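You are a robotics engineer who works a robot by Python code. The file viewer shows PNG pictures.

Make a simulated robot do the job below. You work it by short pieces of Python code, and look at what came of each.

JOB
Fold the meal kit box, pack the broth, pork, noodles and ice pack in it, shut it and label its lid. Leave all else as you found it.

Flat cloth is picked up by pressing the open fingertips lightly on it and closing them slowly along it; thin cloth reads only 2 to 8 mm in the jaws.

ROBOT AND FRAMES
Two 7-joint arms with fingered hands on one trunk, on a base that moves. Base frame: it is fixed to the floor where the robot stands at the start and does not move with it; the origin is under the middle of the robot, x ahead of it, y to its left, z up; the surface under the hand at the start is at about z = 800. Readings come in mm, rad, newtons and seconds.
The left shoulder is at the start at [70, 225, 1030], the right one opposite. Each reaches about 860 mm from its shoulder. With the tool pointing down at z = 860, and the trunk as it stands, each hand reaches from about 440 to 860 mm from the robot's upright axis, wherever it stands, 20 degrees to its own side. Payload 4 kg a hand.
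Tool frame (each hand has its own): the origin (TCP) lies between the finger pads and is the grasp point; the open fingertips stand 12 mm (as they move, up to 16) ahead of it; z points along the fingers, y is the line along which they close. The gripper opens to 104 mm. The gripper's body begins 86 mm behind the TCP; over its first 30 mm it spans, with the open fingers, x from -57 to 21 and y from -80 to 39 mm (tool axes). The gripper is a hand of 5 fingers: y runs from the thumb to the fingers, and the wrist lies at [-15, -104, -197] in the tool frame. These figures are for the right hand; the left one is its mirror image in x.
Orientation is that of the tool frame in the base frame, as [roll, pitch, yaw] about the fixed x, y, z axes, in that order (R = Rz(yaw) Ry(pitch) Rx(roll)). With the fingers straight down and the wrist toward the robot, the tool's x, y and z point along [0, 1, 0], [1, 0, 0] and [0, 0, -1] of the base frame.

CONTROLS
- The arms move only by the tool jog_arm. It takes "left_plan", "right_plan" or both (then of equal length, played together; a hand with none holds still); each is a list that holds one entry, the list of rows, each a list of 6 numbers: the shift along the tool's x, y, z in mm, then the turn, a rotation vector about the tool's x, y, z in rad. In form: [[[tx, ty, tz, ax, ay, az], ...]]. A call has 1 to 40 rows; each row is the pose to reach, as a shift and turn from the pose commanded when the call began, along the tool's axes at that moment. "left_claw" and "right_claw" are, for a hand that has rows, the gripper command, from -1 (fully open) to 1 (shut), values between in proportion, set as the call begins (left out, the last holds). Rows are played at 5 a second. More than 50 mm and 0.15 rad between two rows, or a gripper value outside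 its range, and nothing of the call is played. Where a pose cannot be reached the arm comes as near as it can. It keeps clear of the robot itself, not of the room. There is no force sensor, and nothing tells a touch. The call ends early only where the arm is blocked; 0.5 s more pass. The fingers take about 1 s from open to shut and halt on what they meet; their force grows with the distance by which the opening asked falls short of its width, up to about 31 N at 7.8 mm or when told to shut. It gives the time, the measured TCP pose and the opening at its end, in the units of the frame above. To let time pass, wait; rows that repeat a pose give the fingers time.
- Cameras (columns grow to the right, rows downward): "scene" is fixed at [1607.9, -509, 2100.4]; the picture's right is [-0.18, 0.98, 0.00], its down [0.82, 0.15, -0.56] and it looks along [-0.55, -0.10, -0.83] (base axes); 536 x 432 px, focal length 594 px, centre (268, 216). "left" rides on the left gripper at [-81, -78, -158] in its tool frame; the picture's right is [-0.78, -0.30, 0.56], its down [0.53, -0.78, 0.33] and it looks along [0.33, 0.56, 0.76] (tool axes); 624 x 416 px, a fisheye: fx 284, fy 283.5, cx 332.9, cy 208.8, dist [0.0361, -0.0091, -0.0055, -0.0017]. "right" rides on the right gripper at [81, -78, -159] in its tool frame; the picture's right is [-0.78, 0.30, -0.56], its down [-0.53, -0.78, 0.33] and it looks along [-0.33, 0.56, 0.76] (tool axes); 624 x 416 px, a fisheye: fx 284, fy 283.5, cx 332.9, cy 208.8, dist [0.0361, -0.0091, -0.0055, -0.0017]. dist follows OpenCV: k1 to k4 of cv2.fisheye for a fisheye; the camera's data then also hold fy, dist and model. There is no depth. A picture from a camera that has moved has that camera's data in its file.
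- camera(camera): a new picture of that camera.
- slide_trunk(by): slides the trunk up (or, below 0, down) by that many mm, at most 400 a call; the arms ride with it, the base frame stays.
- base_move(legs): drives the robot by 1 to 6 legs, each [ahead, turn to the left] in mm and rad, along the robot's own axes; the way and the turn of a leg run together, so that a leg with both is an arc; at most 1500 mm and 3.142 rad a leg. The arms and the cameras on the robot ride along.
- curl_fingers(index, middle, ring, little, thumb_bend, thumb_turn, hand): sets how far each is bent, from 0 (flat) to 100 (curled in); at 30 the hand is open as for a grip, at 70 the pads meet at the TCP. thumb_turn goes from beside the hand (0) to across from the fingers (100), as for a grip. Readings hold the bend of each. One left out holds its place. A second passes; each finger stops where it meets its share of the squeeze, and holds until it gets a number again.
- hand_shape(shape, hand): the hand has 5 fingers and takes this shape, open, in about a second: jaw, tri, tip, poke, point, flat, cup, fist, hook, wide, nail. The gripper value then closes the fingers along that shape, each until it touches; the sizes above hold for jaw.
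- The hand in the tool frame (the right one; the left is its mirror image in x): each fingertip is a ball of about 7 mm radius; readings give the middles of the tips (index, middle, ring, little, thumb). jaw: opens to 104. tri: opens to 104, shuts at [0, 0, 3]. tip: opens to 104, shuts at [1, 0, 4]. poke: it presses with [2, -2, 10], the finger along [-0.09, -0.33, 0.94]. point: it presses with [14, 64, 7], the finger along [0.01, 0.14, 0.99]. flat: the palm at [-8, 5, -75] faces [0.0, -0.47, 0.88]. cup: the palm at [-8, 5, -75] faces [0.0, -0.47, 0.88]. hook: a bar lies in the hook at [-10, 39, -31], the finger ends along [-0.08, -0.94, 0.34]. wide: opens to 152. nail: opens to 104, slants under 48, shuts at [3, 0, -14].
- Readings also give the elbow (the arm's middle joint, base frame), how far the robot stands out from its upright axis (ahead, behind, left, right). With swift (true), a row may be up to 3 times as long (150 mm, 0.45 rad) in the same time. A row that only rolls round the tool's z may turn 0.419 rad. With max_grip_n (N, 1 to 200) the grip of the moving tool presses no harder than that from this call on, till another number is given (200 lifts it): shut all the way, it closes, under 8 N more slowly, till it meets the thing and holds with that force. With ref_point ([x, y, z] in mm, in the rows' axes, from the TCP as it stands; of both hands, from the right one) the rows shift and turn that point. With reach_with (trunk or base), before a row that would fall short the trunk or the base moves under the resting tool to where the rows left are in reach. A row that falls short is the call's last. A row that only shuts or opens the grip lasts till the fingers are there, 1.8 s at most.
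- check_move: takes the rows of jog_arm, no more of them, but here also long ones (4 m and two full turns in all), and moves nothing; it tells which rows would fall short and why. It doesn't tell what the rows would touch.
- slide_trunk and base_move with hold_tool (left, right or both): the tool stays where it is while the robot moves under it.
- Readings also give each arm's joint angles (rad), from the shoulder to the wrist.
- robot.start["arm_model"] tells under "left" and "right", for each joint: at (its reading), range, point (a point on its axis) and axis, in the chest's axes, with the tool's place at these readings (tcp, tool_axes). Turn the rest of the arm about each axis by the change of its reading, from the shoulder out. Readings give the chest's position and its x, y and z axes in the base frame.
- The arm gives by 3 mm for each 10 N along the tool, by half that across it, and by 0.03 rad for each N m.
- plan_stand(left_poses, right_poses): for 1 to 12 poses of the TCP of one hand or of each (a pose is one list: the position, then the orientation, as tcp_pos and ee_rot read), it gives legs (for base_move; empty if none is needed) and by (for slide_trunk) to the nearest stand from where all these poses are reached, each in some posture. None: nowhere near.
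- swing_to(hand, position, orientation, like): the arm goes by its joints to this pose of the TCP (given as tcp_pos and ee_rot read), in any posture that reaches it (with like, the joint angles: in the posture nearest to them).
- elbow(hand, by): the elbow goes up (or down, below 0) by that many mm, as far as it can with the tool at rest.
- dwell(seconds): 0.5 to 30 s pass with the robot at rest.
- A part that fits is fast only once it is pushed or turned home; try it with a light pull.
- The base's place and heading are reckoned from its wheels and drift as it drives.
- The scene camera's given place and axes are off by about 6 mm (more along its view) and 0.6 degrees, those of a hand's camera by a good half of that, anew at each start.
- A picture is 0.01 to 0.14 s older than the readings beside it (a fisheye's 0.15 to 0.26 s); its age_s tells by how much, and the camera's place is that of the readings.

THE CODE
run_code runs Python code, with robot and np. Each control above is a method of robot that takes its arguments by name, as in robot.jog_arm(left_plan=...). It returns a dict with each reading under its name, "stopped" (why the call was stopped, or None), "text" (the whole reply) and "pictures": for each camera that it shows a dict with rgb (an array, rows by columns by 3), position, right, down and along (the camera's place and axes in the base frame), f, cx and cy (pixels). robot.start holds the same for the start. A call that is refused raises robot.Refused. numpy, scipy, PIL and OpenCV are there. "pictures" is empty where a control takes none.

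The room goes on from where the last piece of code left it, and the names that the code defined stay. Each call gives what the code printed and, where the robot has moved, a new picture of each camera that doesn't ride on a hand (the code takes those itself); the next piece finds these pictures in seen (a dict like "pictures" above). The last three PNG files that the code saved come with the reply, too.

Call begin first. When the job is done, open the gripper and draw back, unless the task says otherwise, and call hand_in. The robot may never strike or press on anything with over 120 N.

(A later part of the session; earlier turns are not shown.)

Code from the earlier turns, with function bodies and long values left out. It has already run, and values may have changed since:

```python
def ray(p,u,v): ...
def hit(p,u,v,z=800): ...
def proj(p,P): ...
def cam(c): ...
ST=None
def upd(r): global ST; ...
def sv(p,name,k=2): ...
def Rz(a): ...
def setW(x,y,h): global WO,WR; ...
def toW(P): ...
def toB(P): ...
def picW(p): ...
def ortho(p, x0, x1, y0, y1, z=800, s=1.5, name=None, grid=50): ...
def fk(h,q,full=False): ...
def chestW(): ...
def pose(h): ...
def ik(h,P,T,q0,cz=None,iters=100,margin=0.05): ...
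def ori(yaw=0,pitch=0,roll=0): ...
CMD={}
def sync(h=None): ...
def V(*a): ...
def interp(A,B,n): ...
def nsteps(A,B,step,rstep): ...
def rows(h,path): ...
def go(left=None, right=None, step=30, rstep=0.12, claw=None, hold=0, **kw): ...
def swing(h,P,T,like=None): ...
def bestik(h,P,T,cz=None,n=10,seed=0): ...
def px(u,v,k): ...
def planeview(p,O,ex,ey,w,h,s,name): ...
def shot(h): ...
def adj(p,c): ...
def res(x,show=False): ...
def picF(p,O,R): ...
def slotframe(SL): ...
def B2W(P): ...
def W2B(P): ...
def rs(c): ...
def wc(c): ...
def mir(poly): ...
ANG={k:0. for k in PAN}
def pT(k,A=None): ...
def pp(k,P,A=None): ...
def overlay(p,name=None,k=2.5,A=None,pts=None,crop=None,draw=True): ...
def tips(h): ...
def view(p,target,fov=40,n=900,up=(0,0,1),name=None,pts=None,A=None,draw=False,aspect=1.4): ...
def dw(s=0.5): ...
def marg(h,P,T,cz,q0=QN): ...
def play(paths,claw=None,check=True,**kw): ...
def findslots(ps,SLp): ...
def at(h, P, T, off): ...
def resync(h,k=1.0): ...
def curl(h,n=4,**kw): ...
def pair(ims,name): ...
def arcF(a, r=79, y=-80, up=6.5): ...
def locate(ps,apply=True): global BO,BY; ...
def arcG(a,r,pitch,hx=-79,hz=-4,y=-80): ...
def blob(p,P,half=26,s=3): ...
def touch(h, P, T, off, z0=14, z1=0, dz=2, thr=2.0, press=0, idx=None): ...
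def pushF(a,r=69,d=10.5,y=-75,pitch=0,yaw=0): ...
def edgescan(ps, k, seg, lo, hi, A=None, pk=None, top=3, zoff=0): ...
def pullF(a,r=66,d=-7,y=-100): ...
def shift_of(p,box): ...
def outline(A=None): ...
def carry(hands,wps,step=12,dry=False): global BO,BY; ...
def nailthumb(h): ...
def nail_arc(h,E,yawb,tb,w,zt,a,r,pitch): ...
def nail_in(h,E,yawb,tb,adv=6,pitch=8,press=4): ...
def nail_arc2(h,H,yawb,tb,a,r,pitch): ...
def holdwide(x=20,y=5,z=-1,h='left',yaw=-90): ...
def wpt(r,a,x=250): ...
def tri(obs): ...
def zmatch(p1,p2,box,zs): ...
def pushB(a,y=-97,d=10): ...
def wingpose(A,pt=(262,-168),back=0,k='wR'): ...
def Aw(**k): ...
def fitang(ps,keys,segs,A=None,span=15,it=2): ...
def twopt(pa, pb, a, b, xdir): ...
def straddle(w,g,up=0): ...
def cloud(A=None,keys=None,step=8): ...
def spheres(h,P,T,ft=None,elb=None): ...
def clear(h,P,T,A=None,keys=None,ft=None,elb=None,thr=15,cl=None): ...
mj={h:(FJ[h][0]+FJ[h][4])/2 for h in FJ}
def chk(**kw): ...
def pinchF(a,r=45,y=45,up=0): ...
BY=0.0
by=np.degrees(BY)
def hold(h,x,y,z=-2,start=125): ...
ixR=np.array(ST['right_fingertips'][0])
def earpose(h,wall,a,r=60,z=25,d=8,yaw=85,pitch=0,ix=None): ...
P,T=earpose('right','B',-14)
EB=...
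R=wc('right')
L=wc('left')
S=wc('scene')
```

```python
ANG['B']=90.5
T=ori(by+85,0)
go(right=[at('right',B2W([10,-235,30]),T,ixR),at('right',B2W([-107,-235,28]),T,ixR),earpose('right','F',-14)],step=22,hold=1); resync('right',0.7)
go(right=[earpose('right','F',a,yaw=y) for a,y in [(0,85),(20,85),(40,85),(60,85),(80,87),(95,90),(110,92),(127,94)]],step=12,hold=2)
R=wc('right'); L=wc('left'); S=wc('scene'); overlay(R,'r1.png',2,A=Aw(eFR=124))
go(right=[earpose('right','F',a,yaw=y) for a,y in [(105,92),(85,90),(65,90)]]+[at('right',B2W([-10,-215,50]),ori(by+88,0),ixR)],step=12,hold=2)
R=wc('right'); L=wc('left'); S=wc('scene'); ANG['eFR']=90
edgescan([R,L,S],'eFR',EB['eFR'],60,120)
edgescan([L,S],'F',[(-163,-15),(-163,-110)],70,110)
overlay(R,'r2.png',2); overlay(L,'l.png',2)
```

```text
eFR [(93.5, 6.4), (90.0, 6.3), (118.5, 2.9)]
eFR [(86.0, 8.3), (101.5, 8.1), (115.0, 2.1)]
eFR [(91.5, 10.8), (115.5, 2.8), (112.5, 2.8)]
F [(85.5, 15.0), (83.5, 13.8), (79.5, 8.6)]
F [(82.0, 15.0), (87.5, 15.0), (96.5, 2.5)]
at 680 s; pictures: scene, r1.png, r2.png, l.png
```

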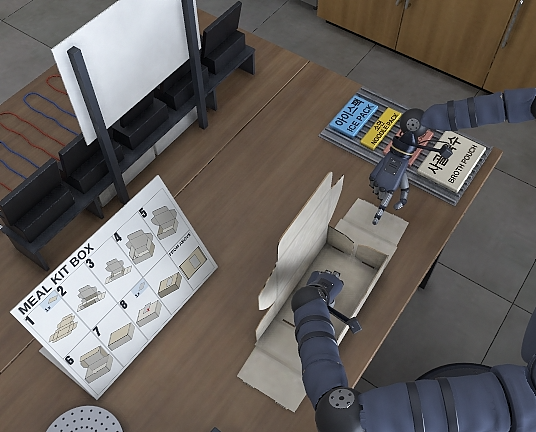

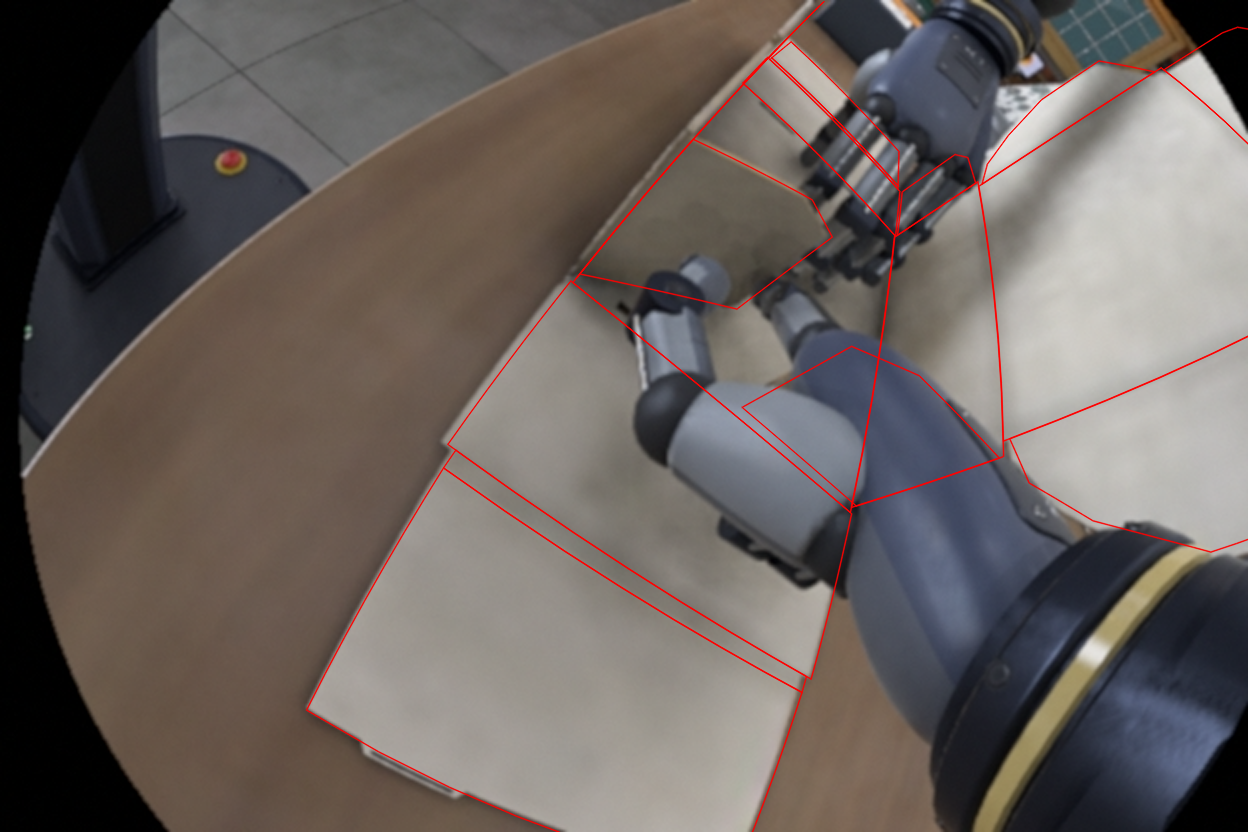

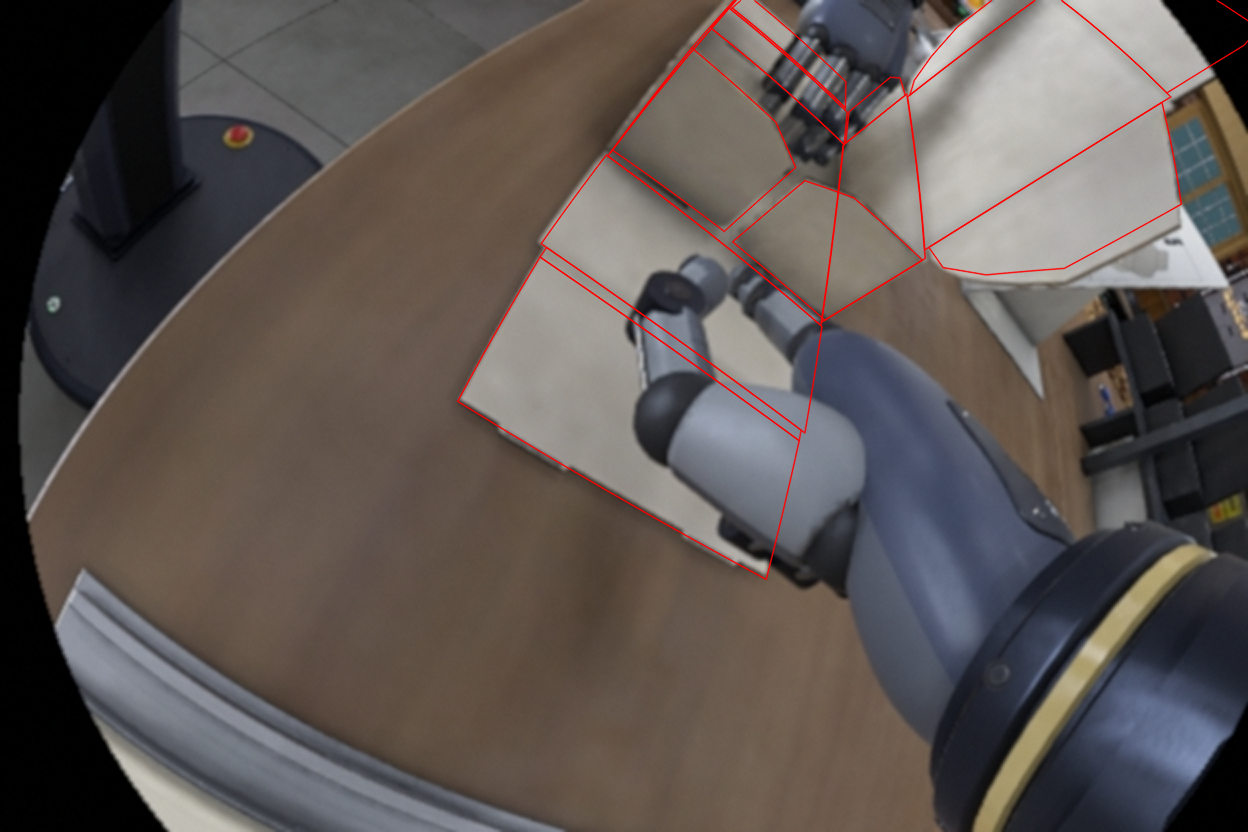

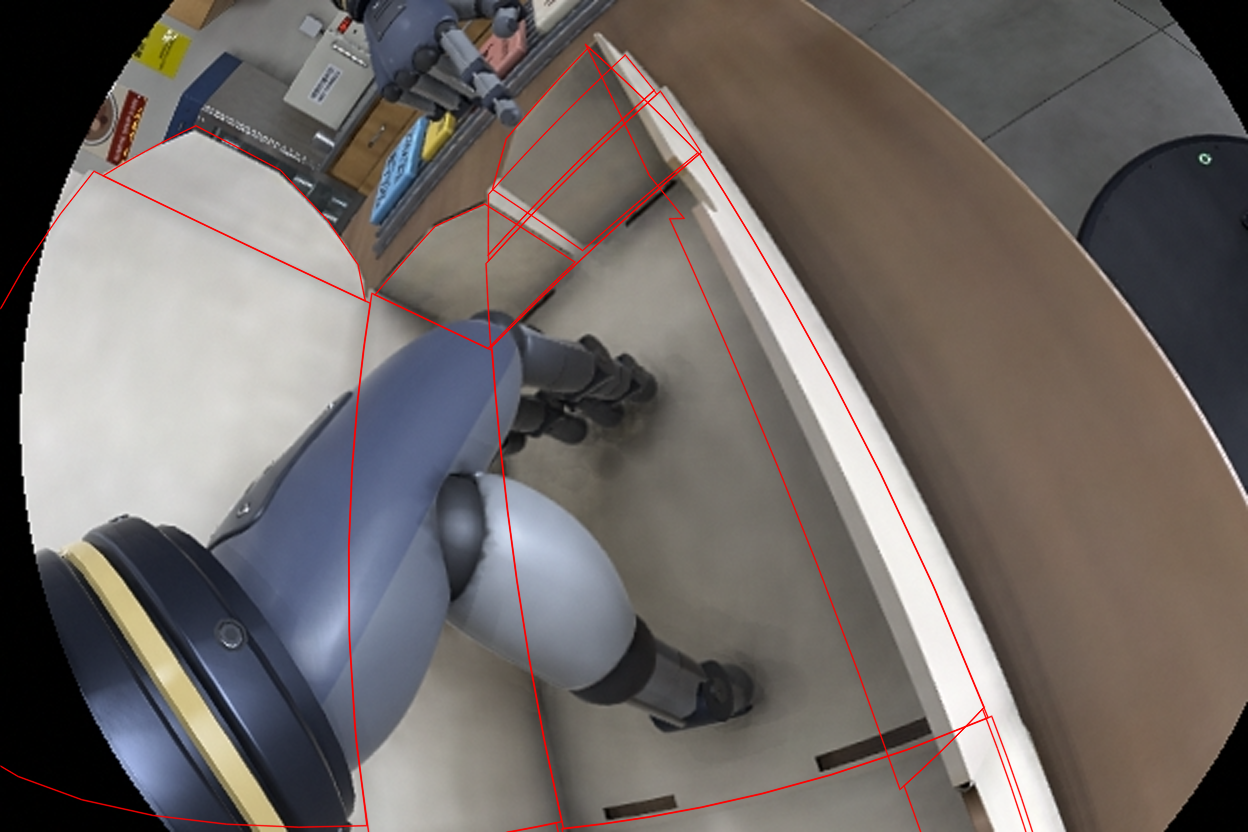

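```python
ANG['F']=87
P,T=CMD['right']
go(right=(B2W([-10,-300,90]),ori(by+90,8)),step=25)
thb=nailthumb('right')
R=wc('right'); locate([R],False); overlay(R,'r0.png',2)
go(left=at('left',B2W([-15,40,-4]),CMD['left'][1],mj['left']))
zt=nail_in('right',(-8,-299),90,thb)
R=wc('right'); S=wc('scene'); locate([S],False)
overlay(R,'r2.png',2); q=view(R,B2W([-8,-299,0]),fov=30,name='v.png')
```

```text
[[5.4, -14.8, -43.2], [-9.2, -3.2, -47.7], [-25.0, -7.1, -54.8], [-37.9, -8.1, -61.2], [1.3, -25.7, -15.4]]
slots not found 0
left err [ 1.2 -2.3  9.3] 0.018
5 [  -6.9 -315.7    4.9]
2 [  -6.1 -316.5    2.6]
right err [ 1.9 -0.5  3.1] 0.005
-1 [  -6.1 -316.6    2.2]
right err [ 2.9 -1.1  3.5] 0.005
s -6 thumb at -8.0 [  -5.  -307.     2.7] [1.1, -26.3, -16.2]
right err [ 2.  -3.9  3.1] 0.008
s 2 thumb at -3.4 [  -6.2 -302.4    1.3] [1.1, -27.2, -15.3]
right err [ 1.7 -4.5  5.4] 0.011
s 6 thumb at -0.4 [  -6.3 -299.4    3.4] [0.7, -27.7, -15.1]
slots not found 1
at 698 s; pictures: scene, r0.png, r2.png, v.png
```

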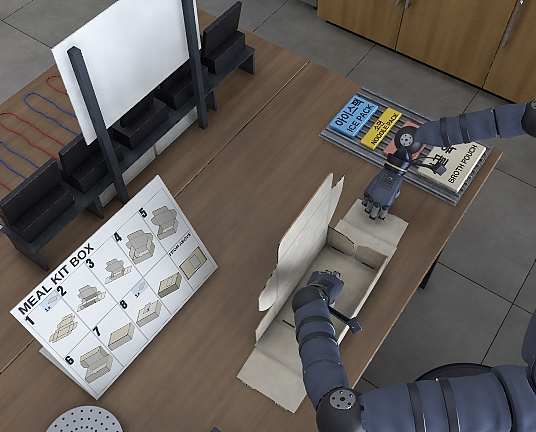

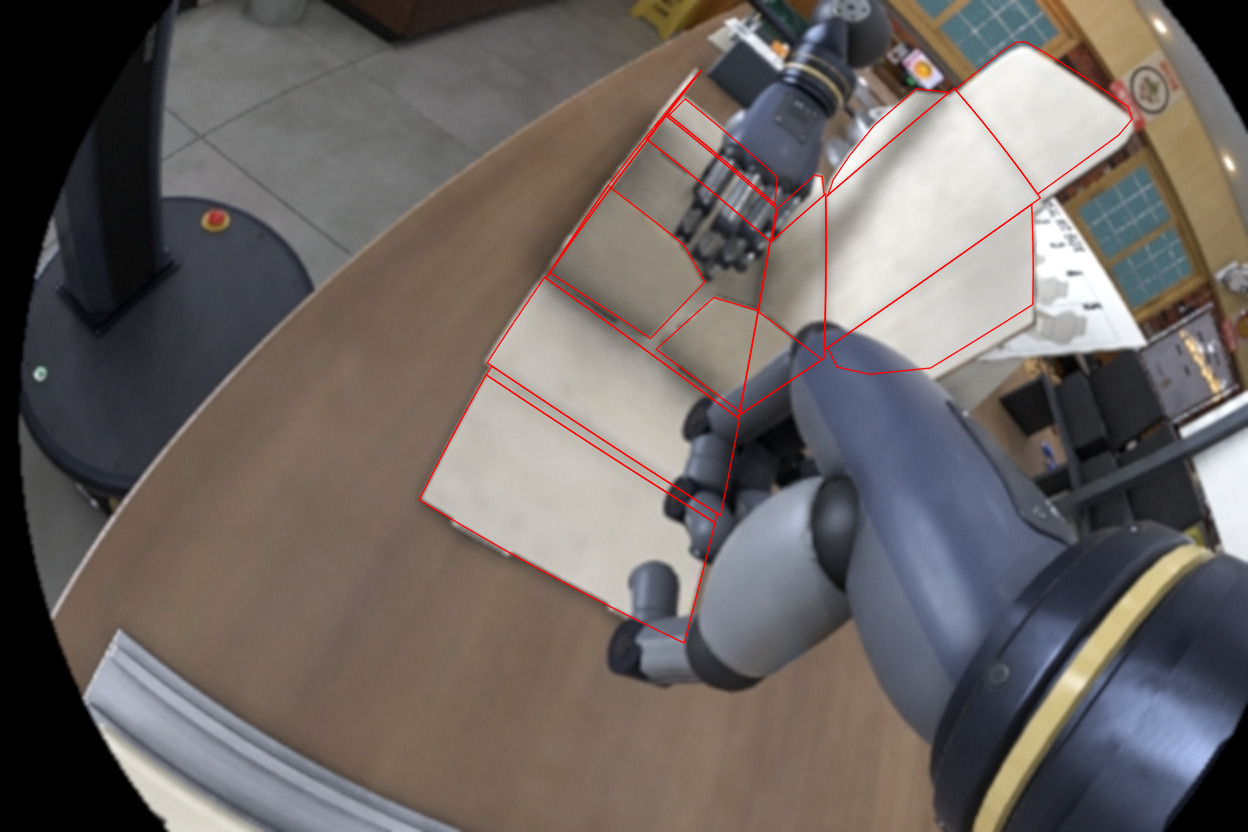

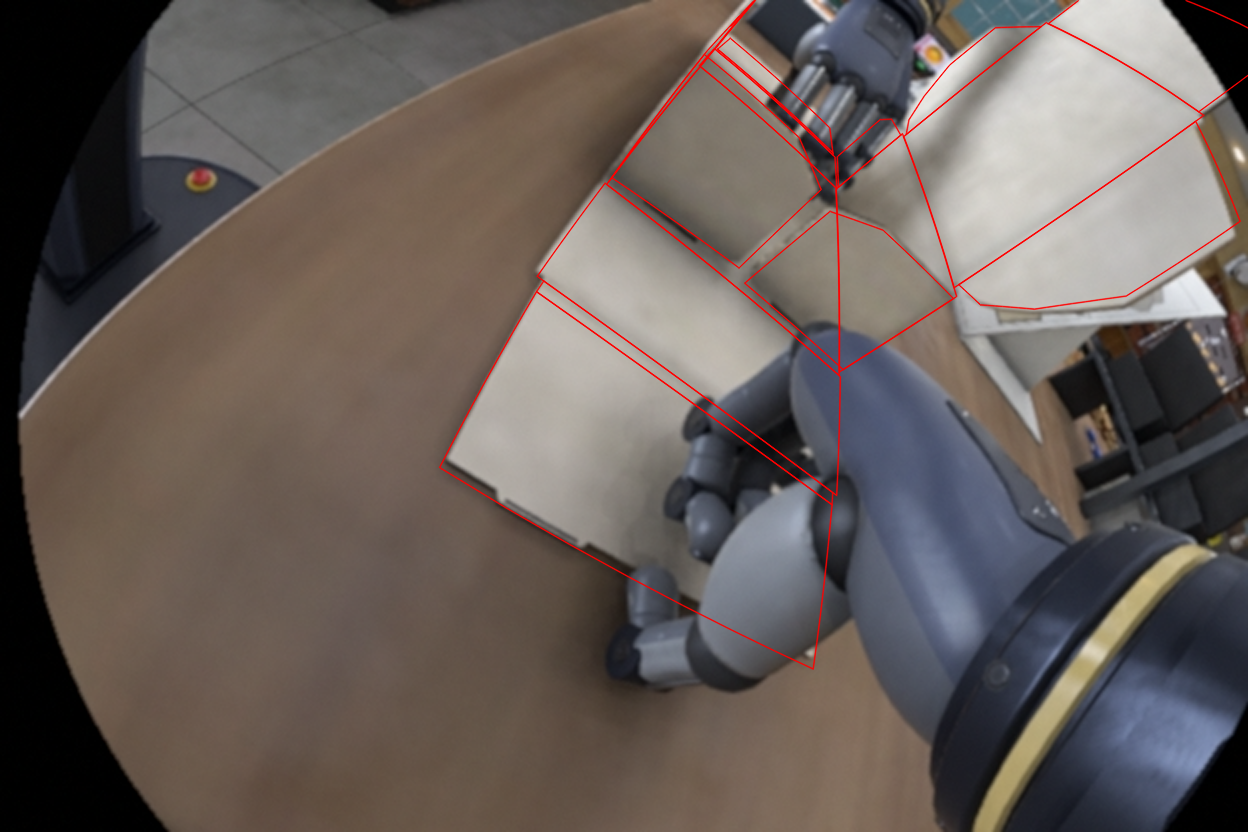

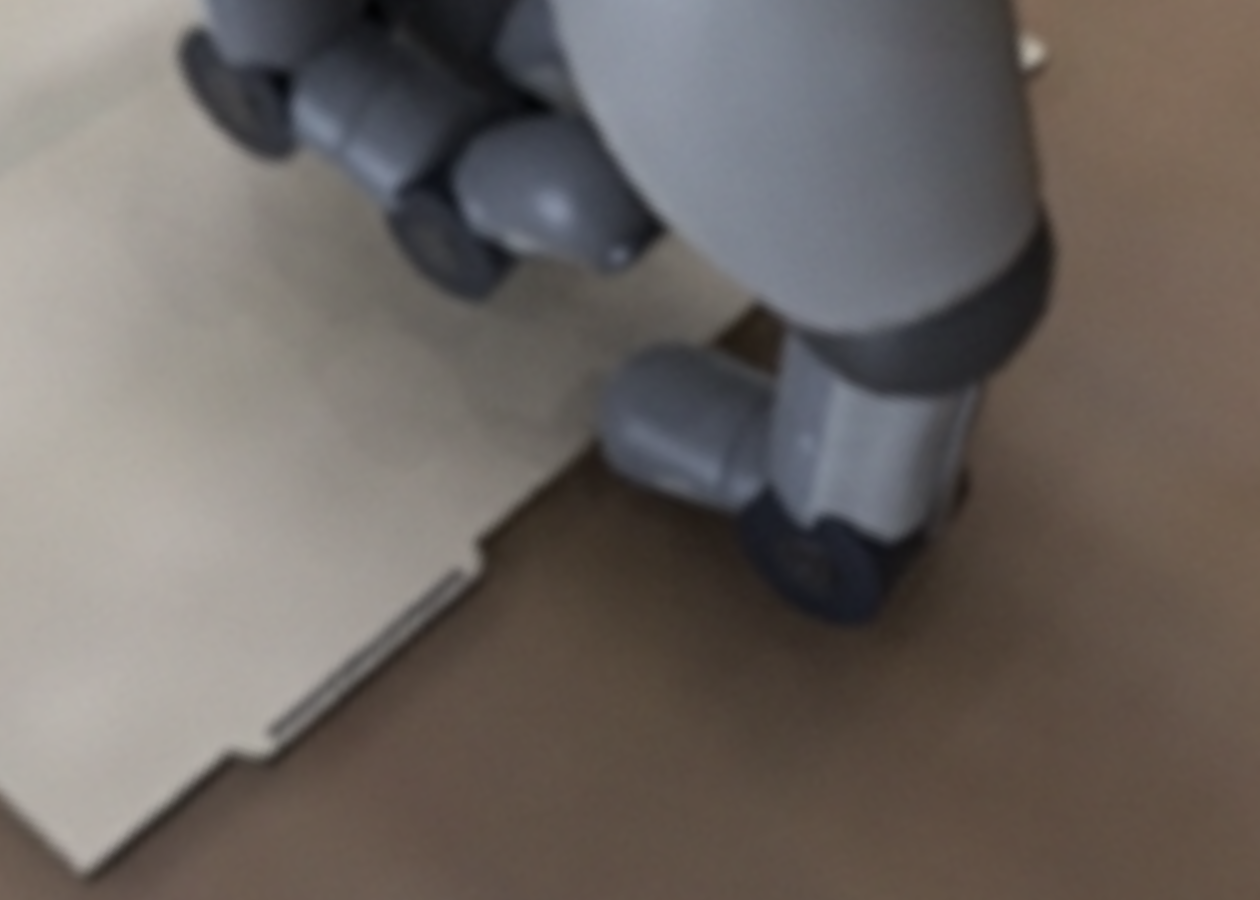

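```python
print(zt)
for a in (1.5,3,5,7):
    go(right=nail_arc('right',(-8,-299),90,thb,170,zt,a,170-3.5-a/3,8),step=4,hold=0); print(a,W2B(tips('right'))[4],ST['right_fingertips'][4])
R=wc('right'); S=wc('scene')
overlay(R,'r2.png',2,A=Aw(SR=7)); q=view(R,B2W([-8,-299,10]),fov=30,name='v.png')
```

```text
2.3919294318143325
right err [ 1.3 -3.7 -0.5] 0.004
1.5 [  -6.7 -299.     3.6] [1.0, -28.5, -13.1]
right err [ 0.6 -3.5 -0.5] 0.004
3 [  -7.4 -298.1    7.9] [1.0, -28.5, -13.1]
right err [ 1.7 -4.8 -0.4] 0.005
5 [  -6.4 -298.3   13.7] [1.0, -28.5, -13.1]
right err [ 1.2 -4.4 -0.1] 0.005
7 [  -6.9 -296.7   19.7] [1.0, -28.5, -13.1]
at 704 s; pictures: scene, r2.png, v.png
```

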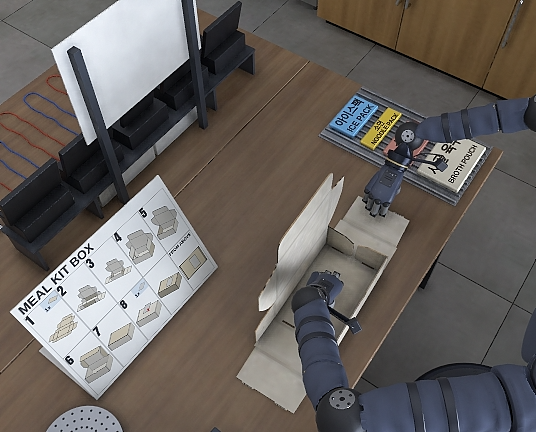

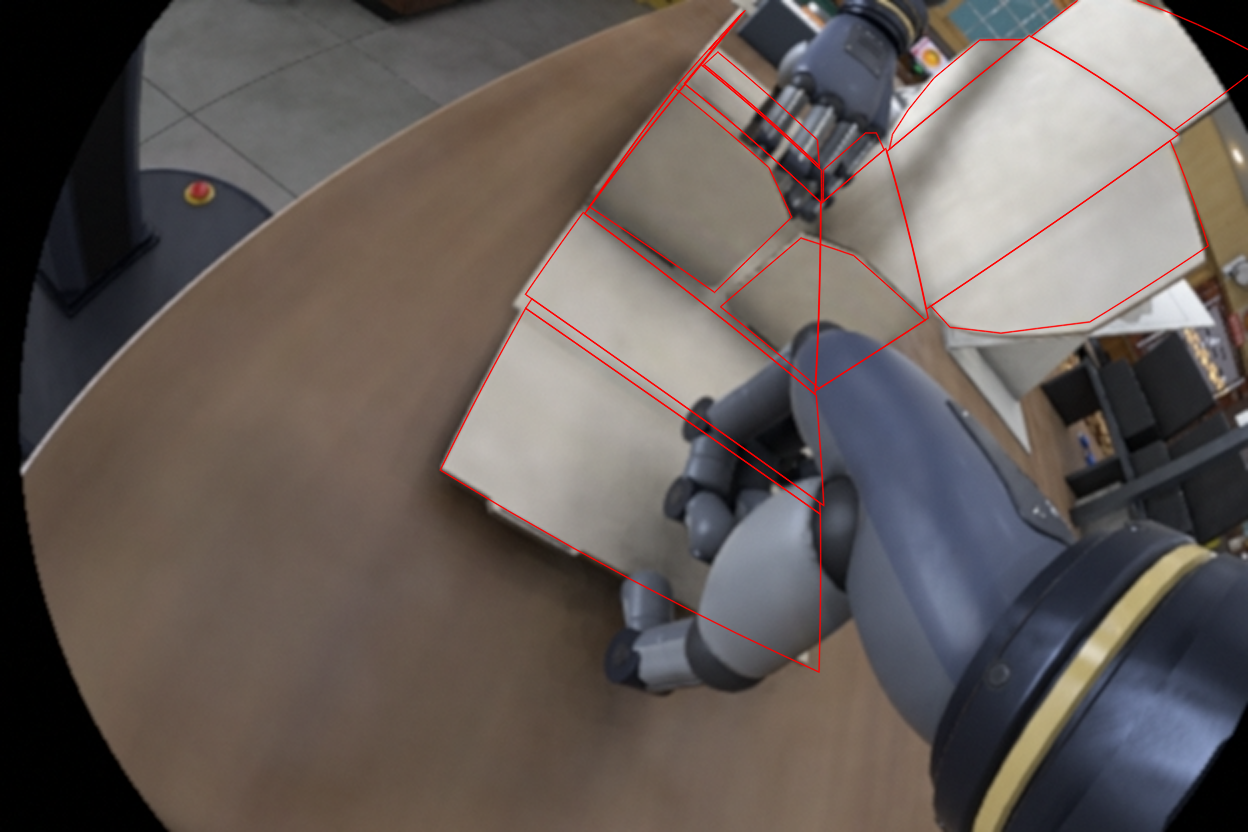

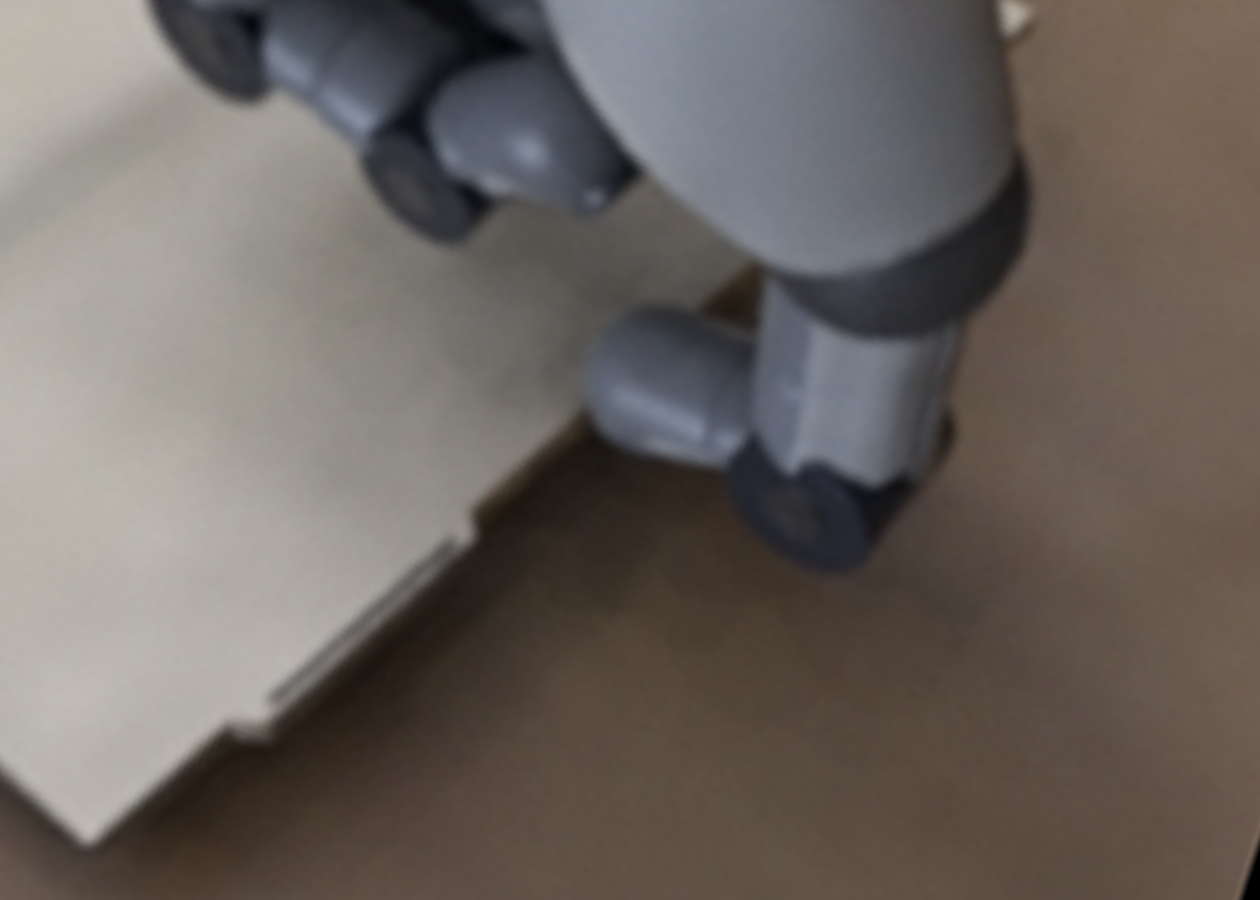

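```python
P,T=CMD['right']; c=W2B(P+T@(thb+V(0,4.5,6))); H=V(-8,-214.5,-2.5); d=c-H; r0=np.hypot(d[1],d[2]); a0=np.degrees(np.arctan2(d[2],-d[1])); print(c,r0,a0)
for a,p in ((20,10),(30,14),(40,18),(50,22)):
    go(right=nail_arc2('right',H,90,thb,a,r0+0.5,p),step=5,hold=0); print(a,W2B(tips('right'))[4],ST['right_fingertips'][4])
R=wc('right'); S=wc('scene')
overlay(R,'r2.png',2,A=Aw(TR=25,IR=25)); overlay(S,'s.png',4,crop=(170,100,490,400),A=Aw(TR=25,IR=25))
```

```text
[  -8.  -284.5   17. ] 72.65933918637266 15.588174690323736
right err [ 0.4 -3.7 -0.3] 0.006
20 [  -7.6 -294.8   24.7] [1.0, -28.5, -13.1]
30 [  -8.7 -283.8   39.8] [1.6, -26.2, -15.7]
40 [  -7.9 -276.2   49. ] [1.6, -26.2, -15.7]
50 [  -7.2 -269.3   60.1] [1.6, -26.2, -15.7]
at 710 s; pictures: scene, r2.png, s.png
```

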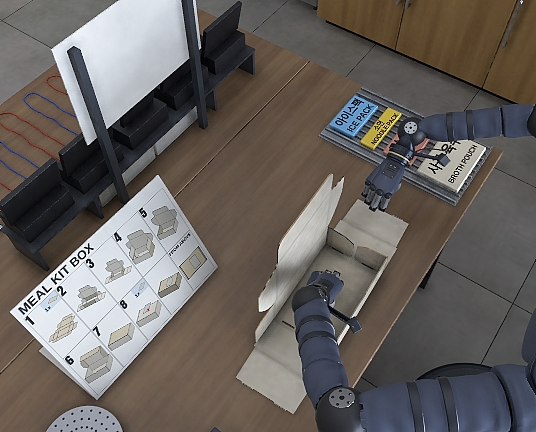

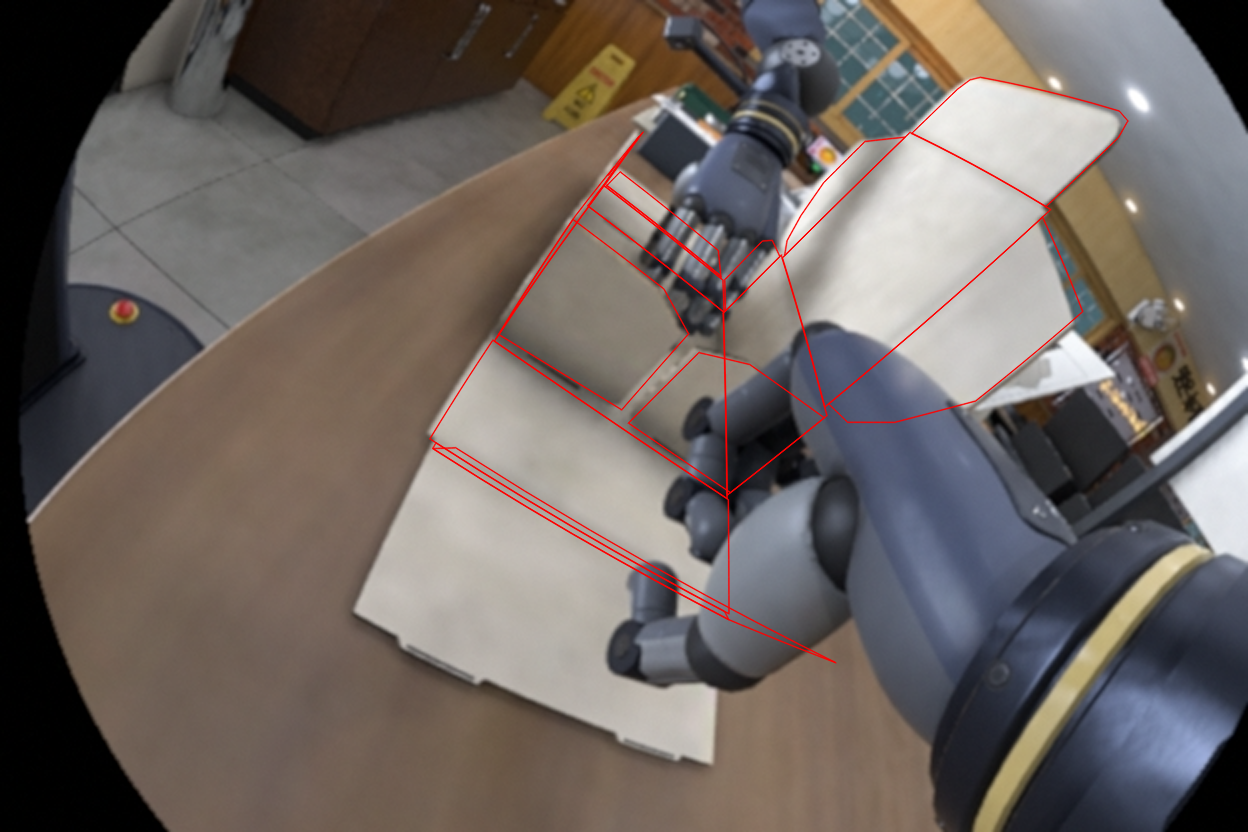

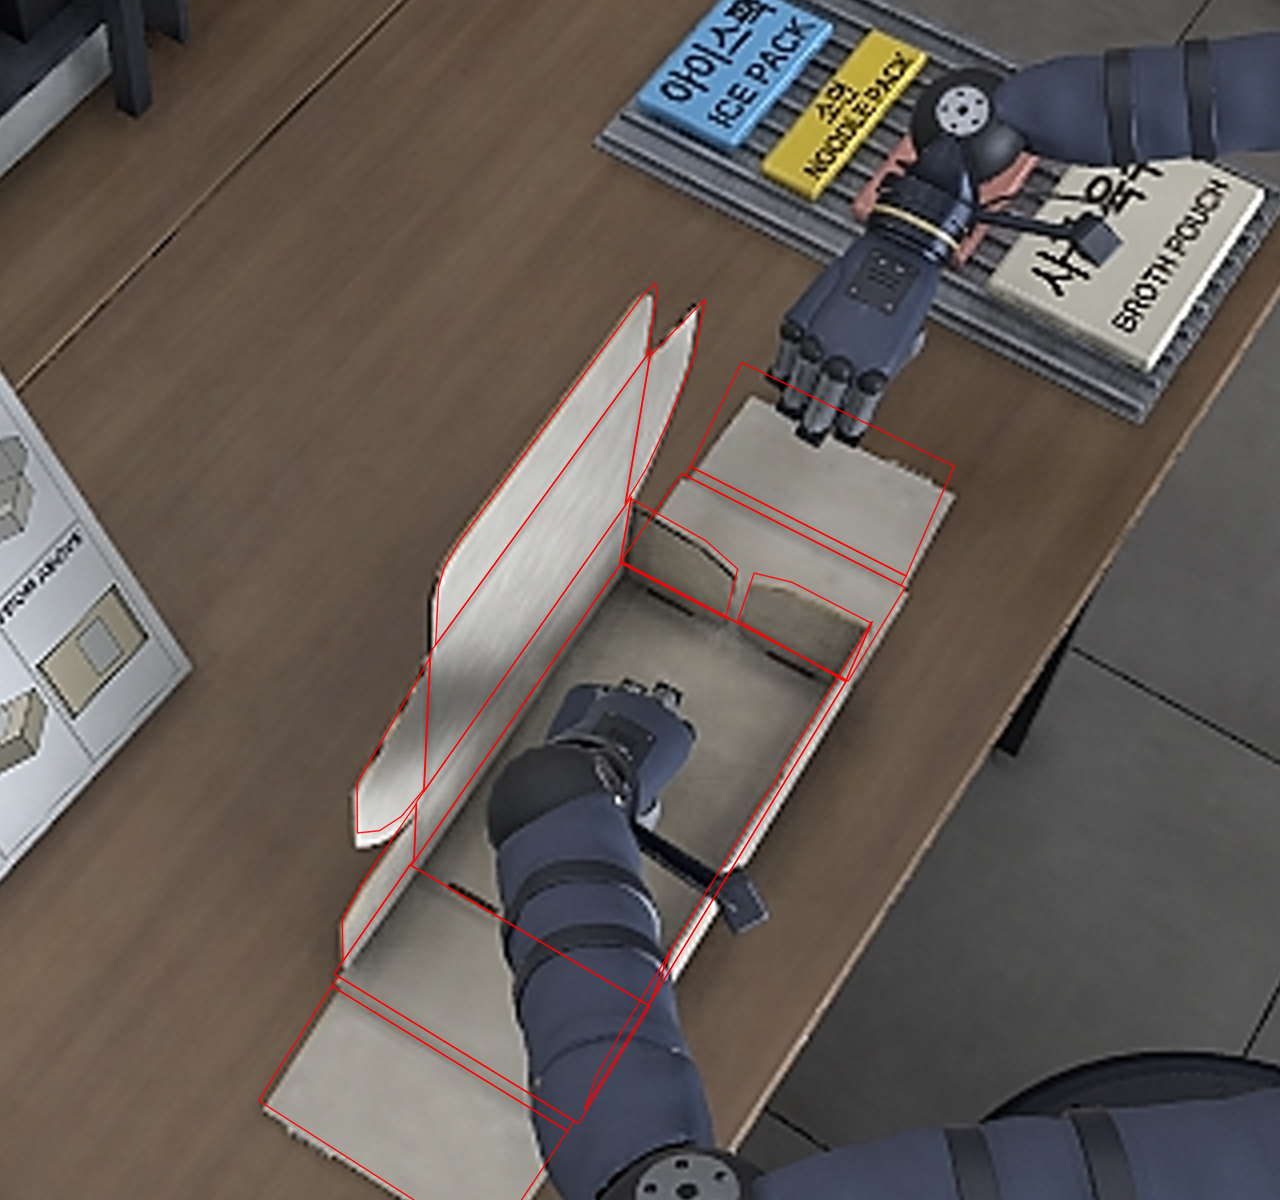

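```python
go(right=at('right',B2W([-60,-345,50]),ori(by+60,15),thb),step=20,hold=1)
R=wc('right'); L=wc('left'); S=wc('scene')
locate([L],False); locate([S],False)
q=view(R,B2W([0,-260,0]),fov=45,name='v.png',draw=True)
overlay(L,'l.png',2)
```

```text
shift [-3.3  6.5] turn 0.21 n 2 res 2.3
slots not found 1
at 714 s; pictures: scene, v.png, l.png
```

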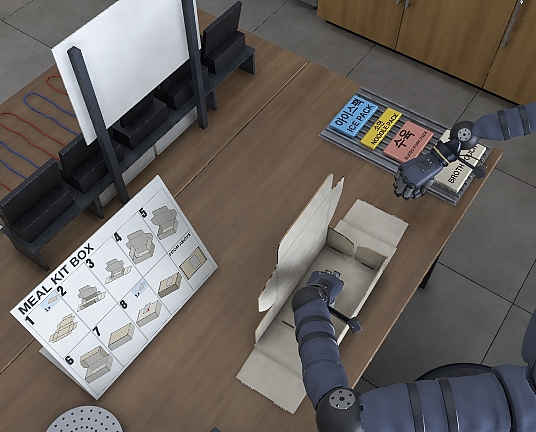

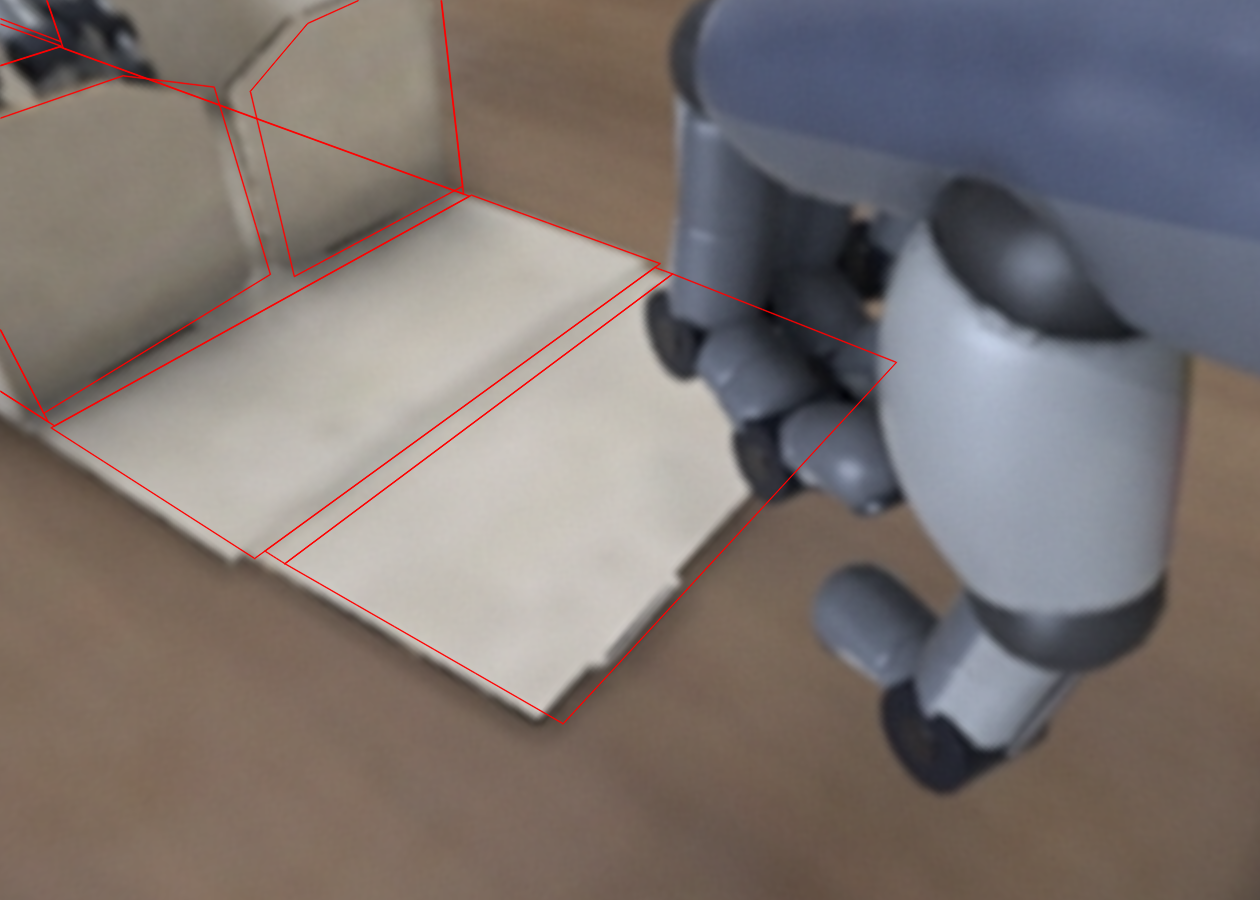

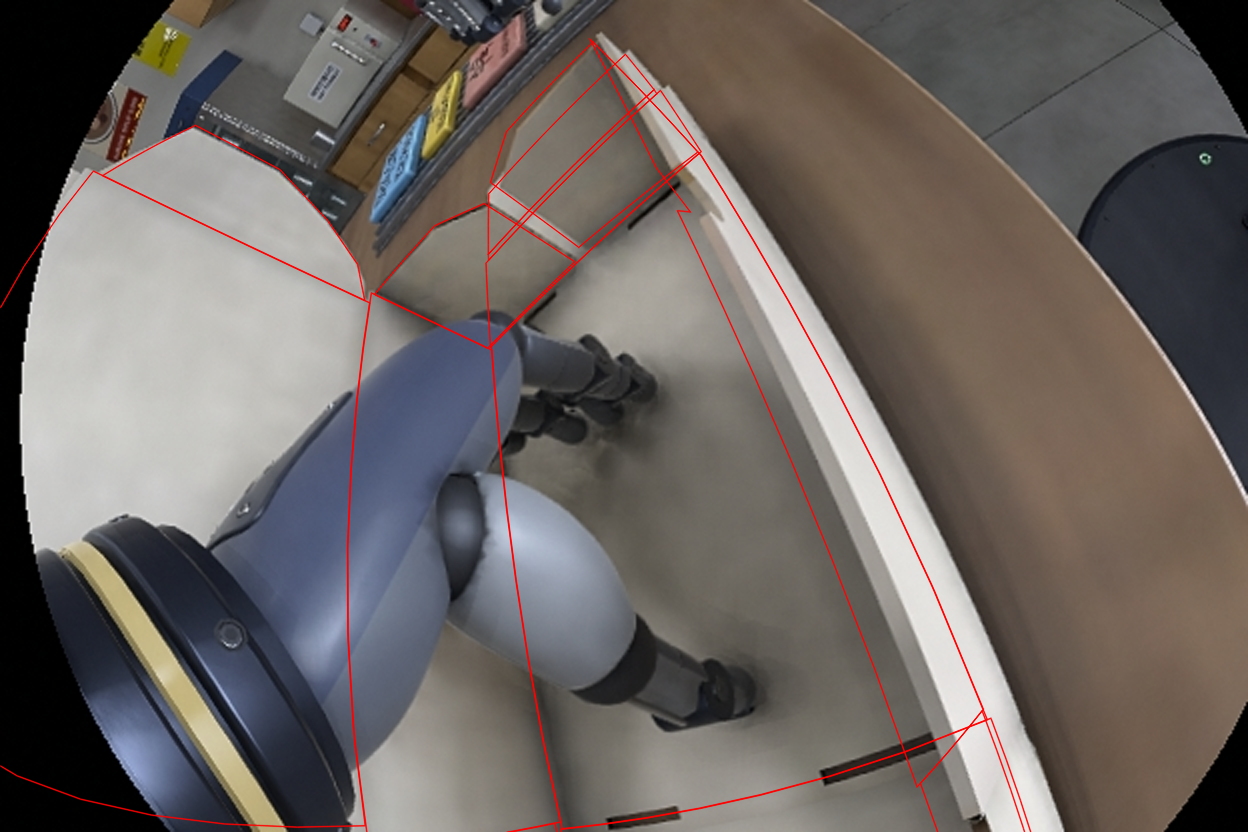

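```python
BO=B2W([-2,5,0])
zt=nail_in('right',(-8,-299),90,thb)
def preload(h,tb):
    P,T=CMD[h]; return W2B(P+T@tb)-W2B(tips(h))[4]
def nail_lift(h,x,tb,angs,want=7,pitch=8,z0=None):
    sy=-1 if h=='right' else 1
    T=ori(np.degrees(BY)-90*sy,pitch); t=W2B(tips(h))[4]; print('start',t,preload(h,tb))
    Hy=abs(t[1])-85; r=85-want+1; zc=z0
    for a in angs:
        ar=np.radians(a); u=V(0,sy*np.cos(ar),np.sin(ar))
        go(**{h:at(h,B2W(V(x,sy*Hy,zc)+r*u),T,tb)},step=8)
        e=preload(h,tb); pl=-e@u; print(a,round(r,1),W2B(tips(h))[4],'pre',round(pl,1))
        if pl<2.0: print('lost'); return False
        r-=np.clip(want-pl,-1,2)+0.4
    return True
ok=nail_lift('right',-8,thb,[3,7,12,17,22,27,32,38,44,50],z0=zt-1.5)
R=wc('right'); S=wc('scene')
overlay(R,'r2.png',2,A=Aw(TR=25,IR=25)); overlay(S,'s.png',4,crop=(170,100,490,400),A=Aw(TR=25,IR=25))
```

```text
5 [  -8.8 -317.     5.9]
2 [  -8.2 -316.6    3.9]
right err [0.1 0.  4.8] 0.008
-1 [  -8.2 -316.6    3.9]
right err [ 0.7 -0.3  3.5] 0.004
s -6 thumb at -6.6 [  -6.6 -305.6    3.2] [0.5, -26.0, -15.2]
right err [ 0.7 -5.4  3.8] 0.01
s 2 thumb at -5.3 [  -8.4 -304.3    2.3] [1.7, -27.8, -14.2]
right err [ 2.1 -4.7  4.7] 0.006
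s 6 thumb at -0.7 [  -6.6 -299.7    3.2] [1.6, -27.8, -14.2]
start [  -6.6 -299.7    3.2] [-1.4  6.7 -3.3]
3 79 [  -7.6 -298.2    3.4] pre 4.4
right err [ 1.9 -4.1  1.8] 0.003
7 76.6 [  -6.2 -298.1   10.1] pre 7.1
right err [ 1.  -4.5  0.4] 0.003
12 76.3 [  -7.5 -296.    15.4] pre 5.9
17 74.8 [  -9.  -290.4   23.4] pre 3.7
22 72.4 [  -8.7 -283.3   30.9] pre 1.8
lost
at 727 s; pictures: scene, r2.png, s.png
```

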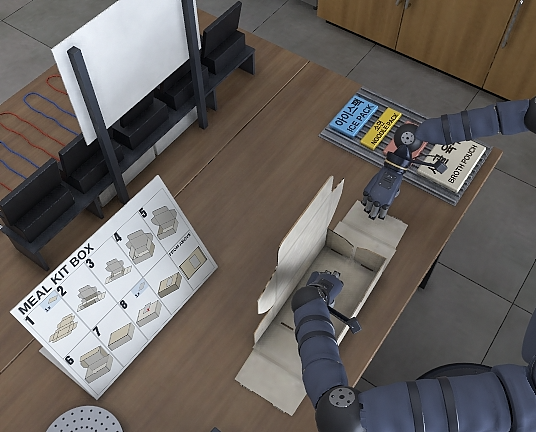

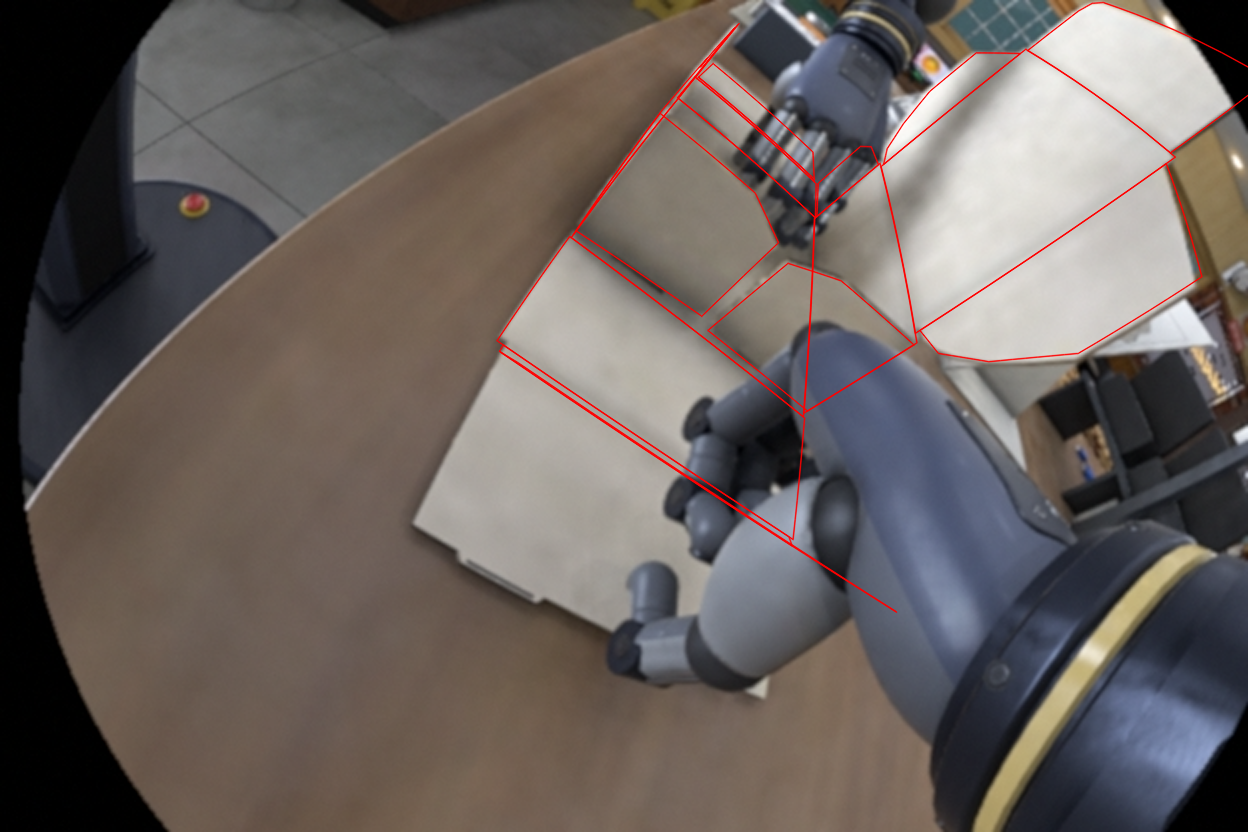

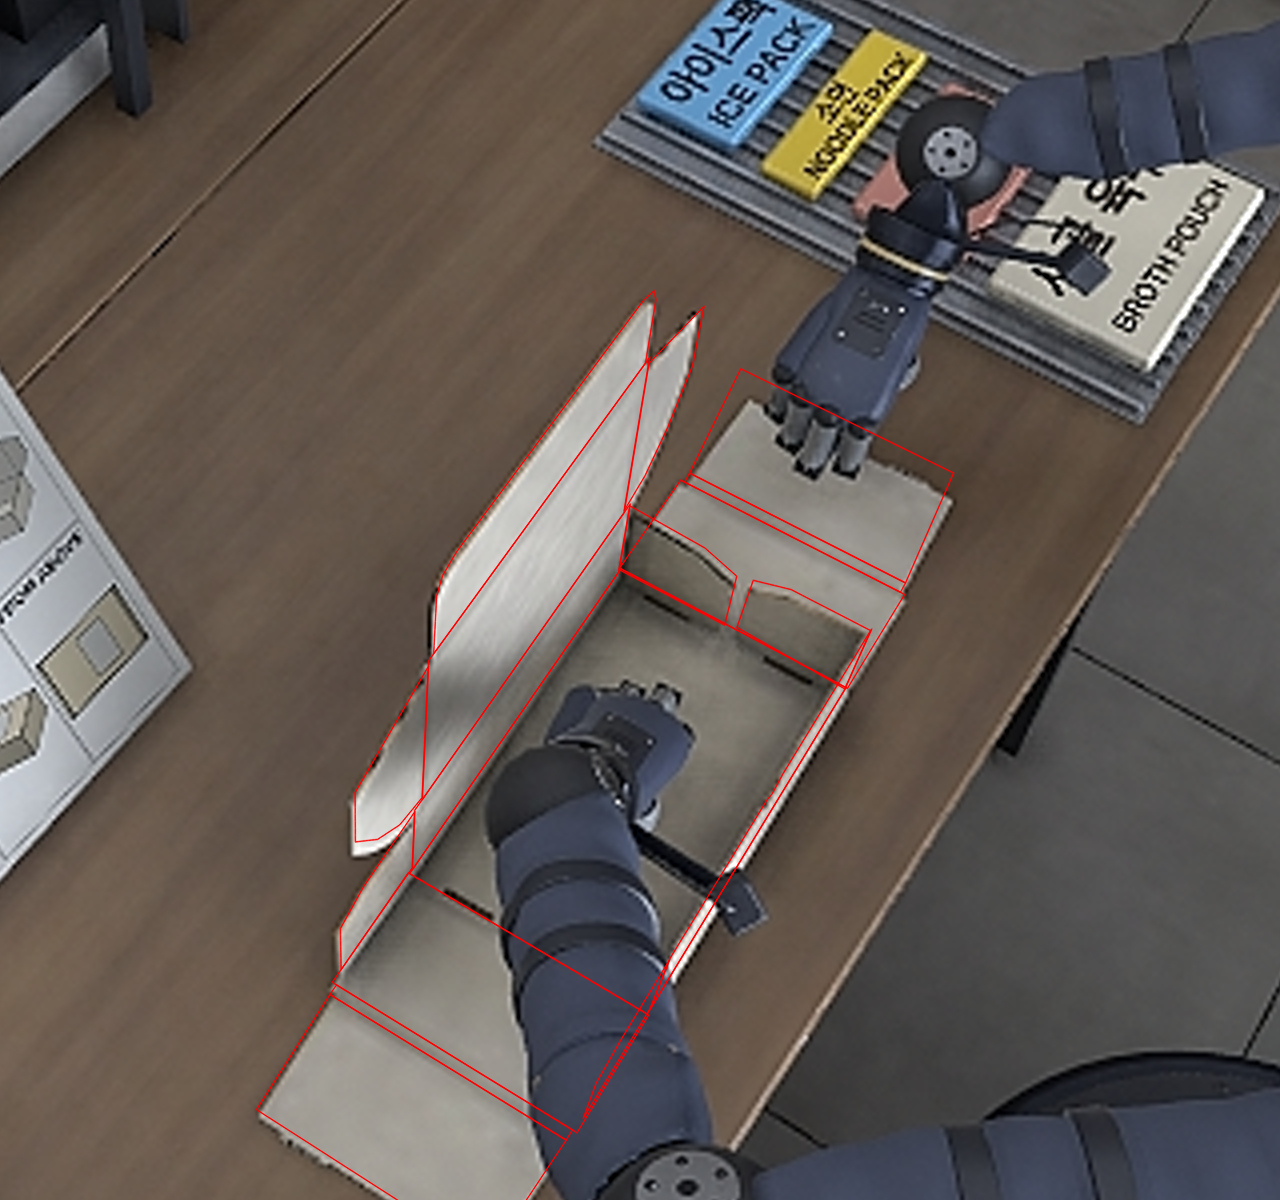

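```python
go(right=(V(470,-290,960),ori(60,15)),step=25)
upd(robot.hand_shape(shape='flat',hand='right')); dw(1.0)
curl('right',index=0,middle=100,ring=100,little=100,thumb_bend=100); dw(0.5); ixR=np.array(ST['right_fingertips'][0]); print(ixR)
print(ST['stands out'],ST['robot x, y, heading'])
R=wc('right'); L=wc('left'); S=wc('scene'); locate([L]); locate([S],False)
ortho(R,300,620,-330,200,z=800.5,s=2,name='o.png',grid=50)
ortho(L,300,620,-150,380,z=800.5,s=2,name='o2.png',grid=50)
```

```text
right err [-0.2 -2.4  2.6] 0.006
[ 12.   95.3 -24.3]
[576.0, 270.0, 515.0, 613.0] [1050.5, 38.0, -2.062]
slots not found 1
slots not found 1
at 739 s; pictures: scene, o.png, o2.png
```

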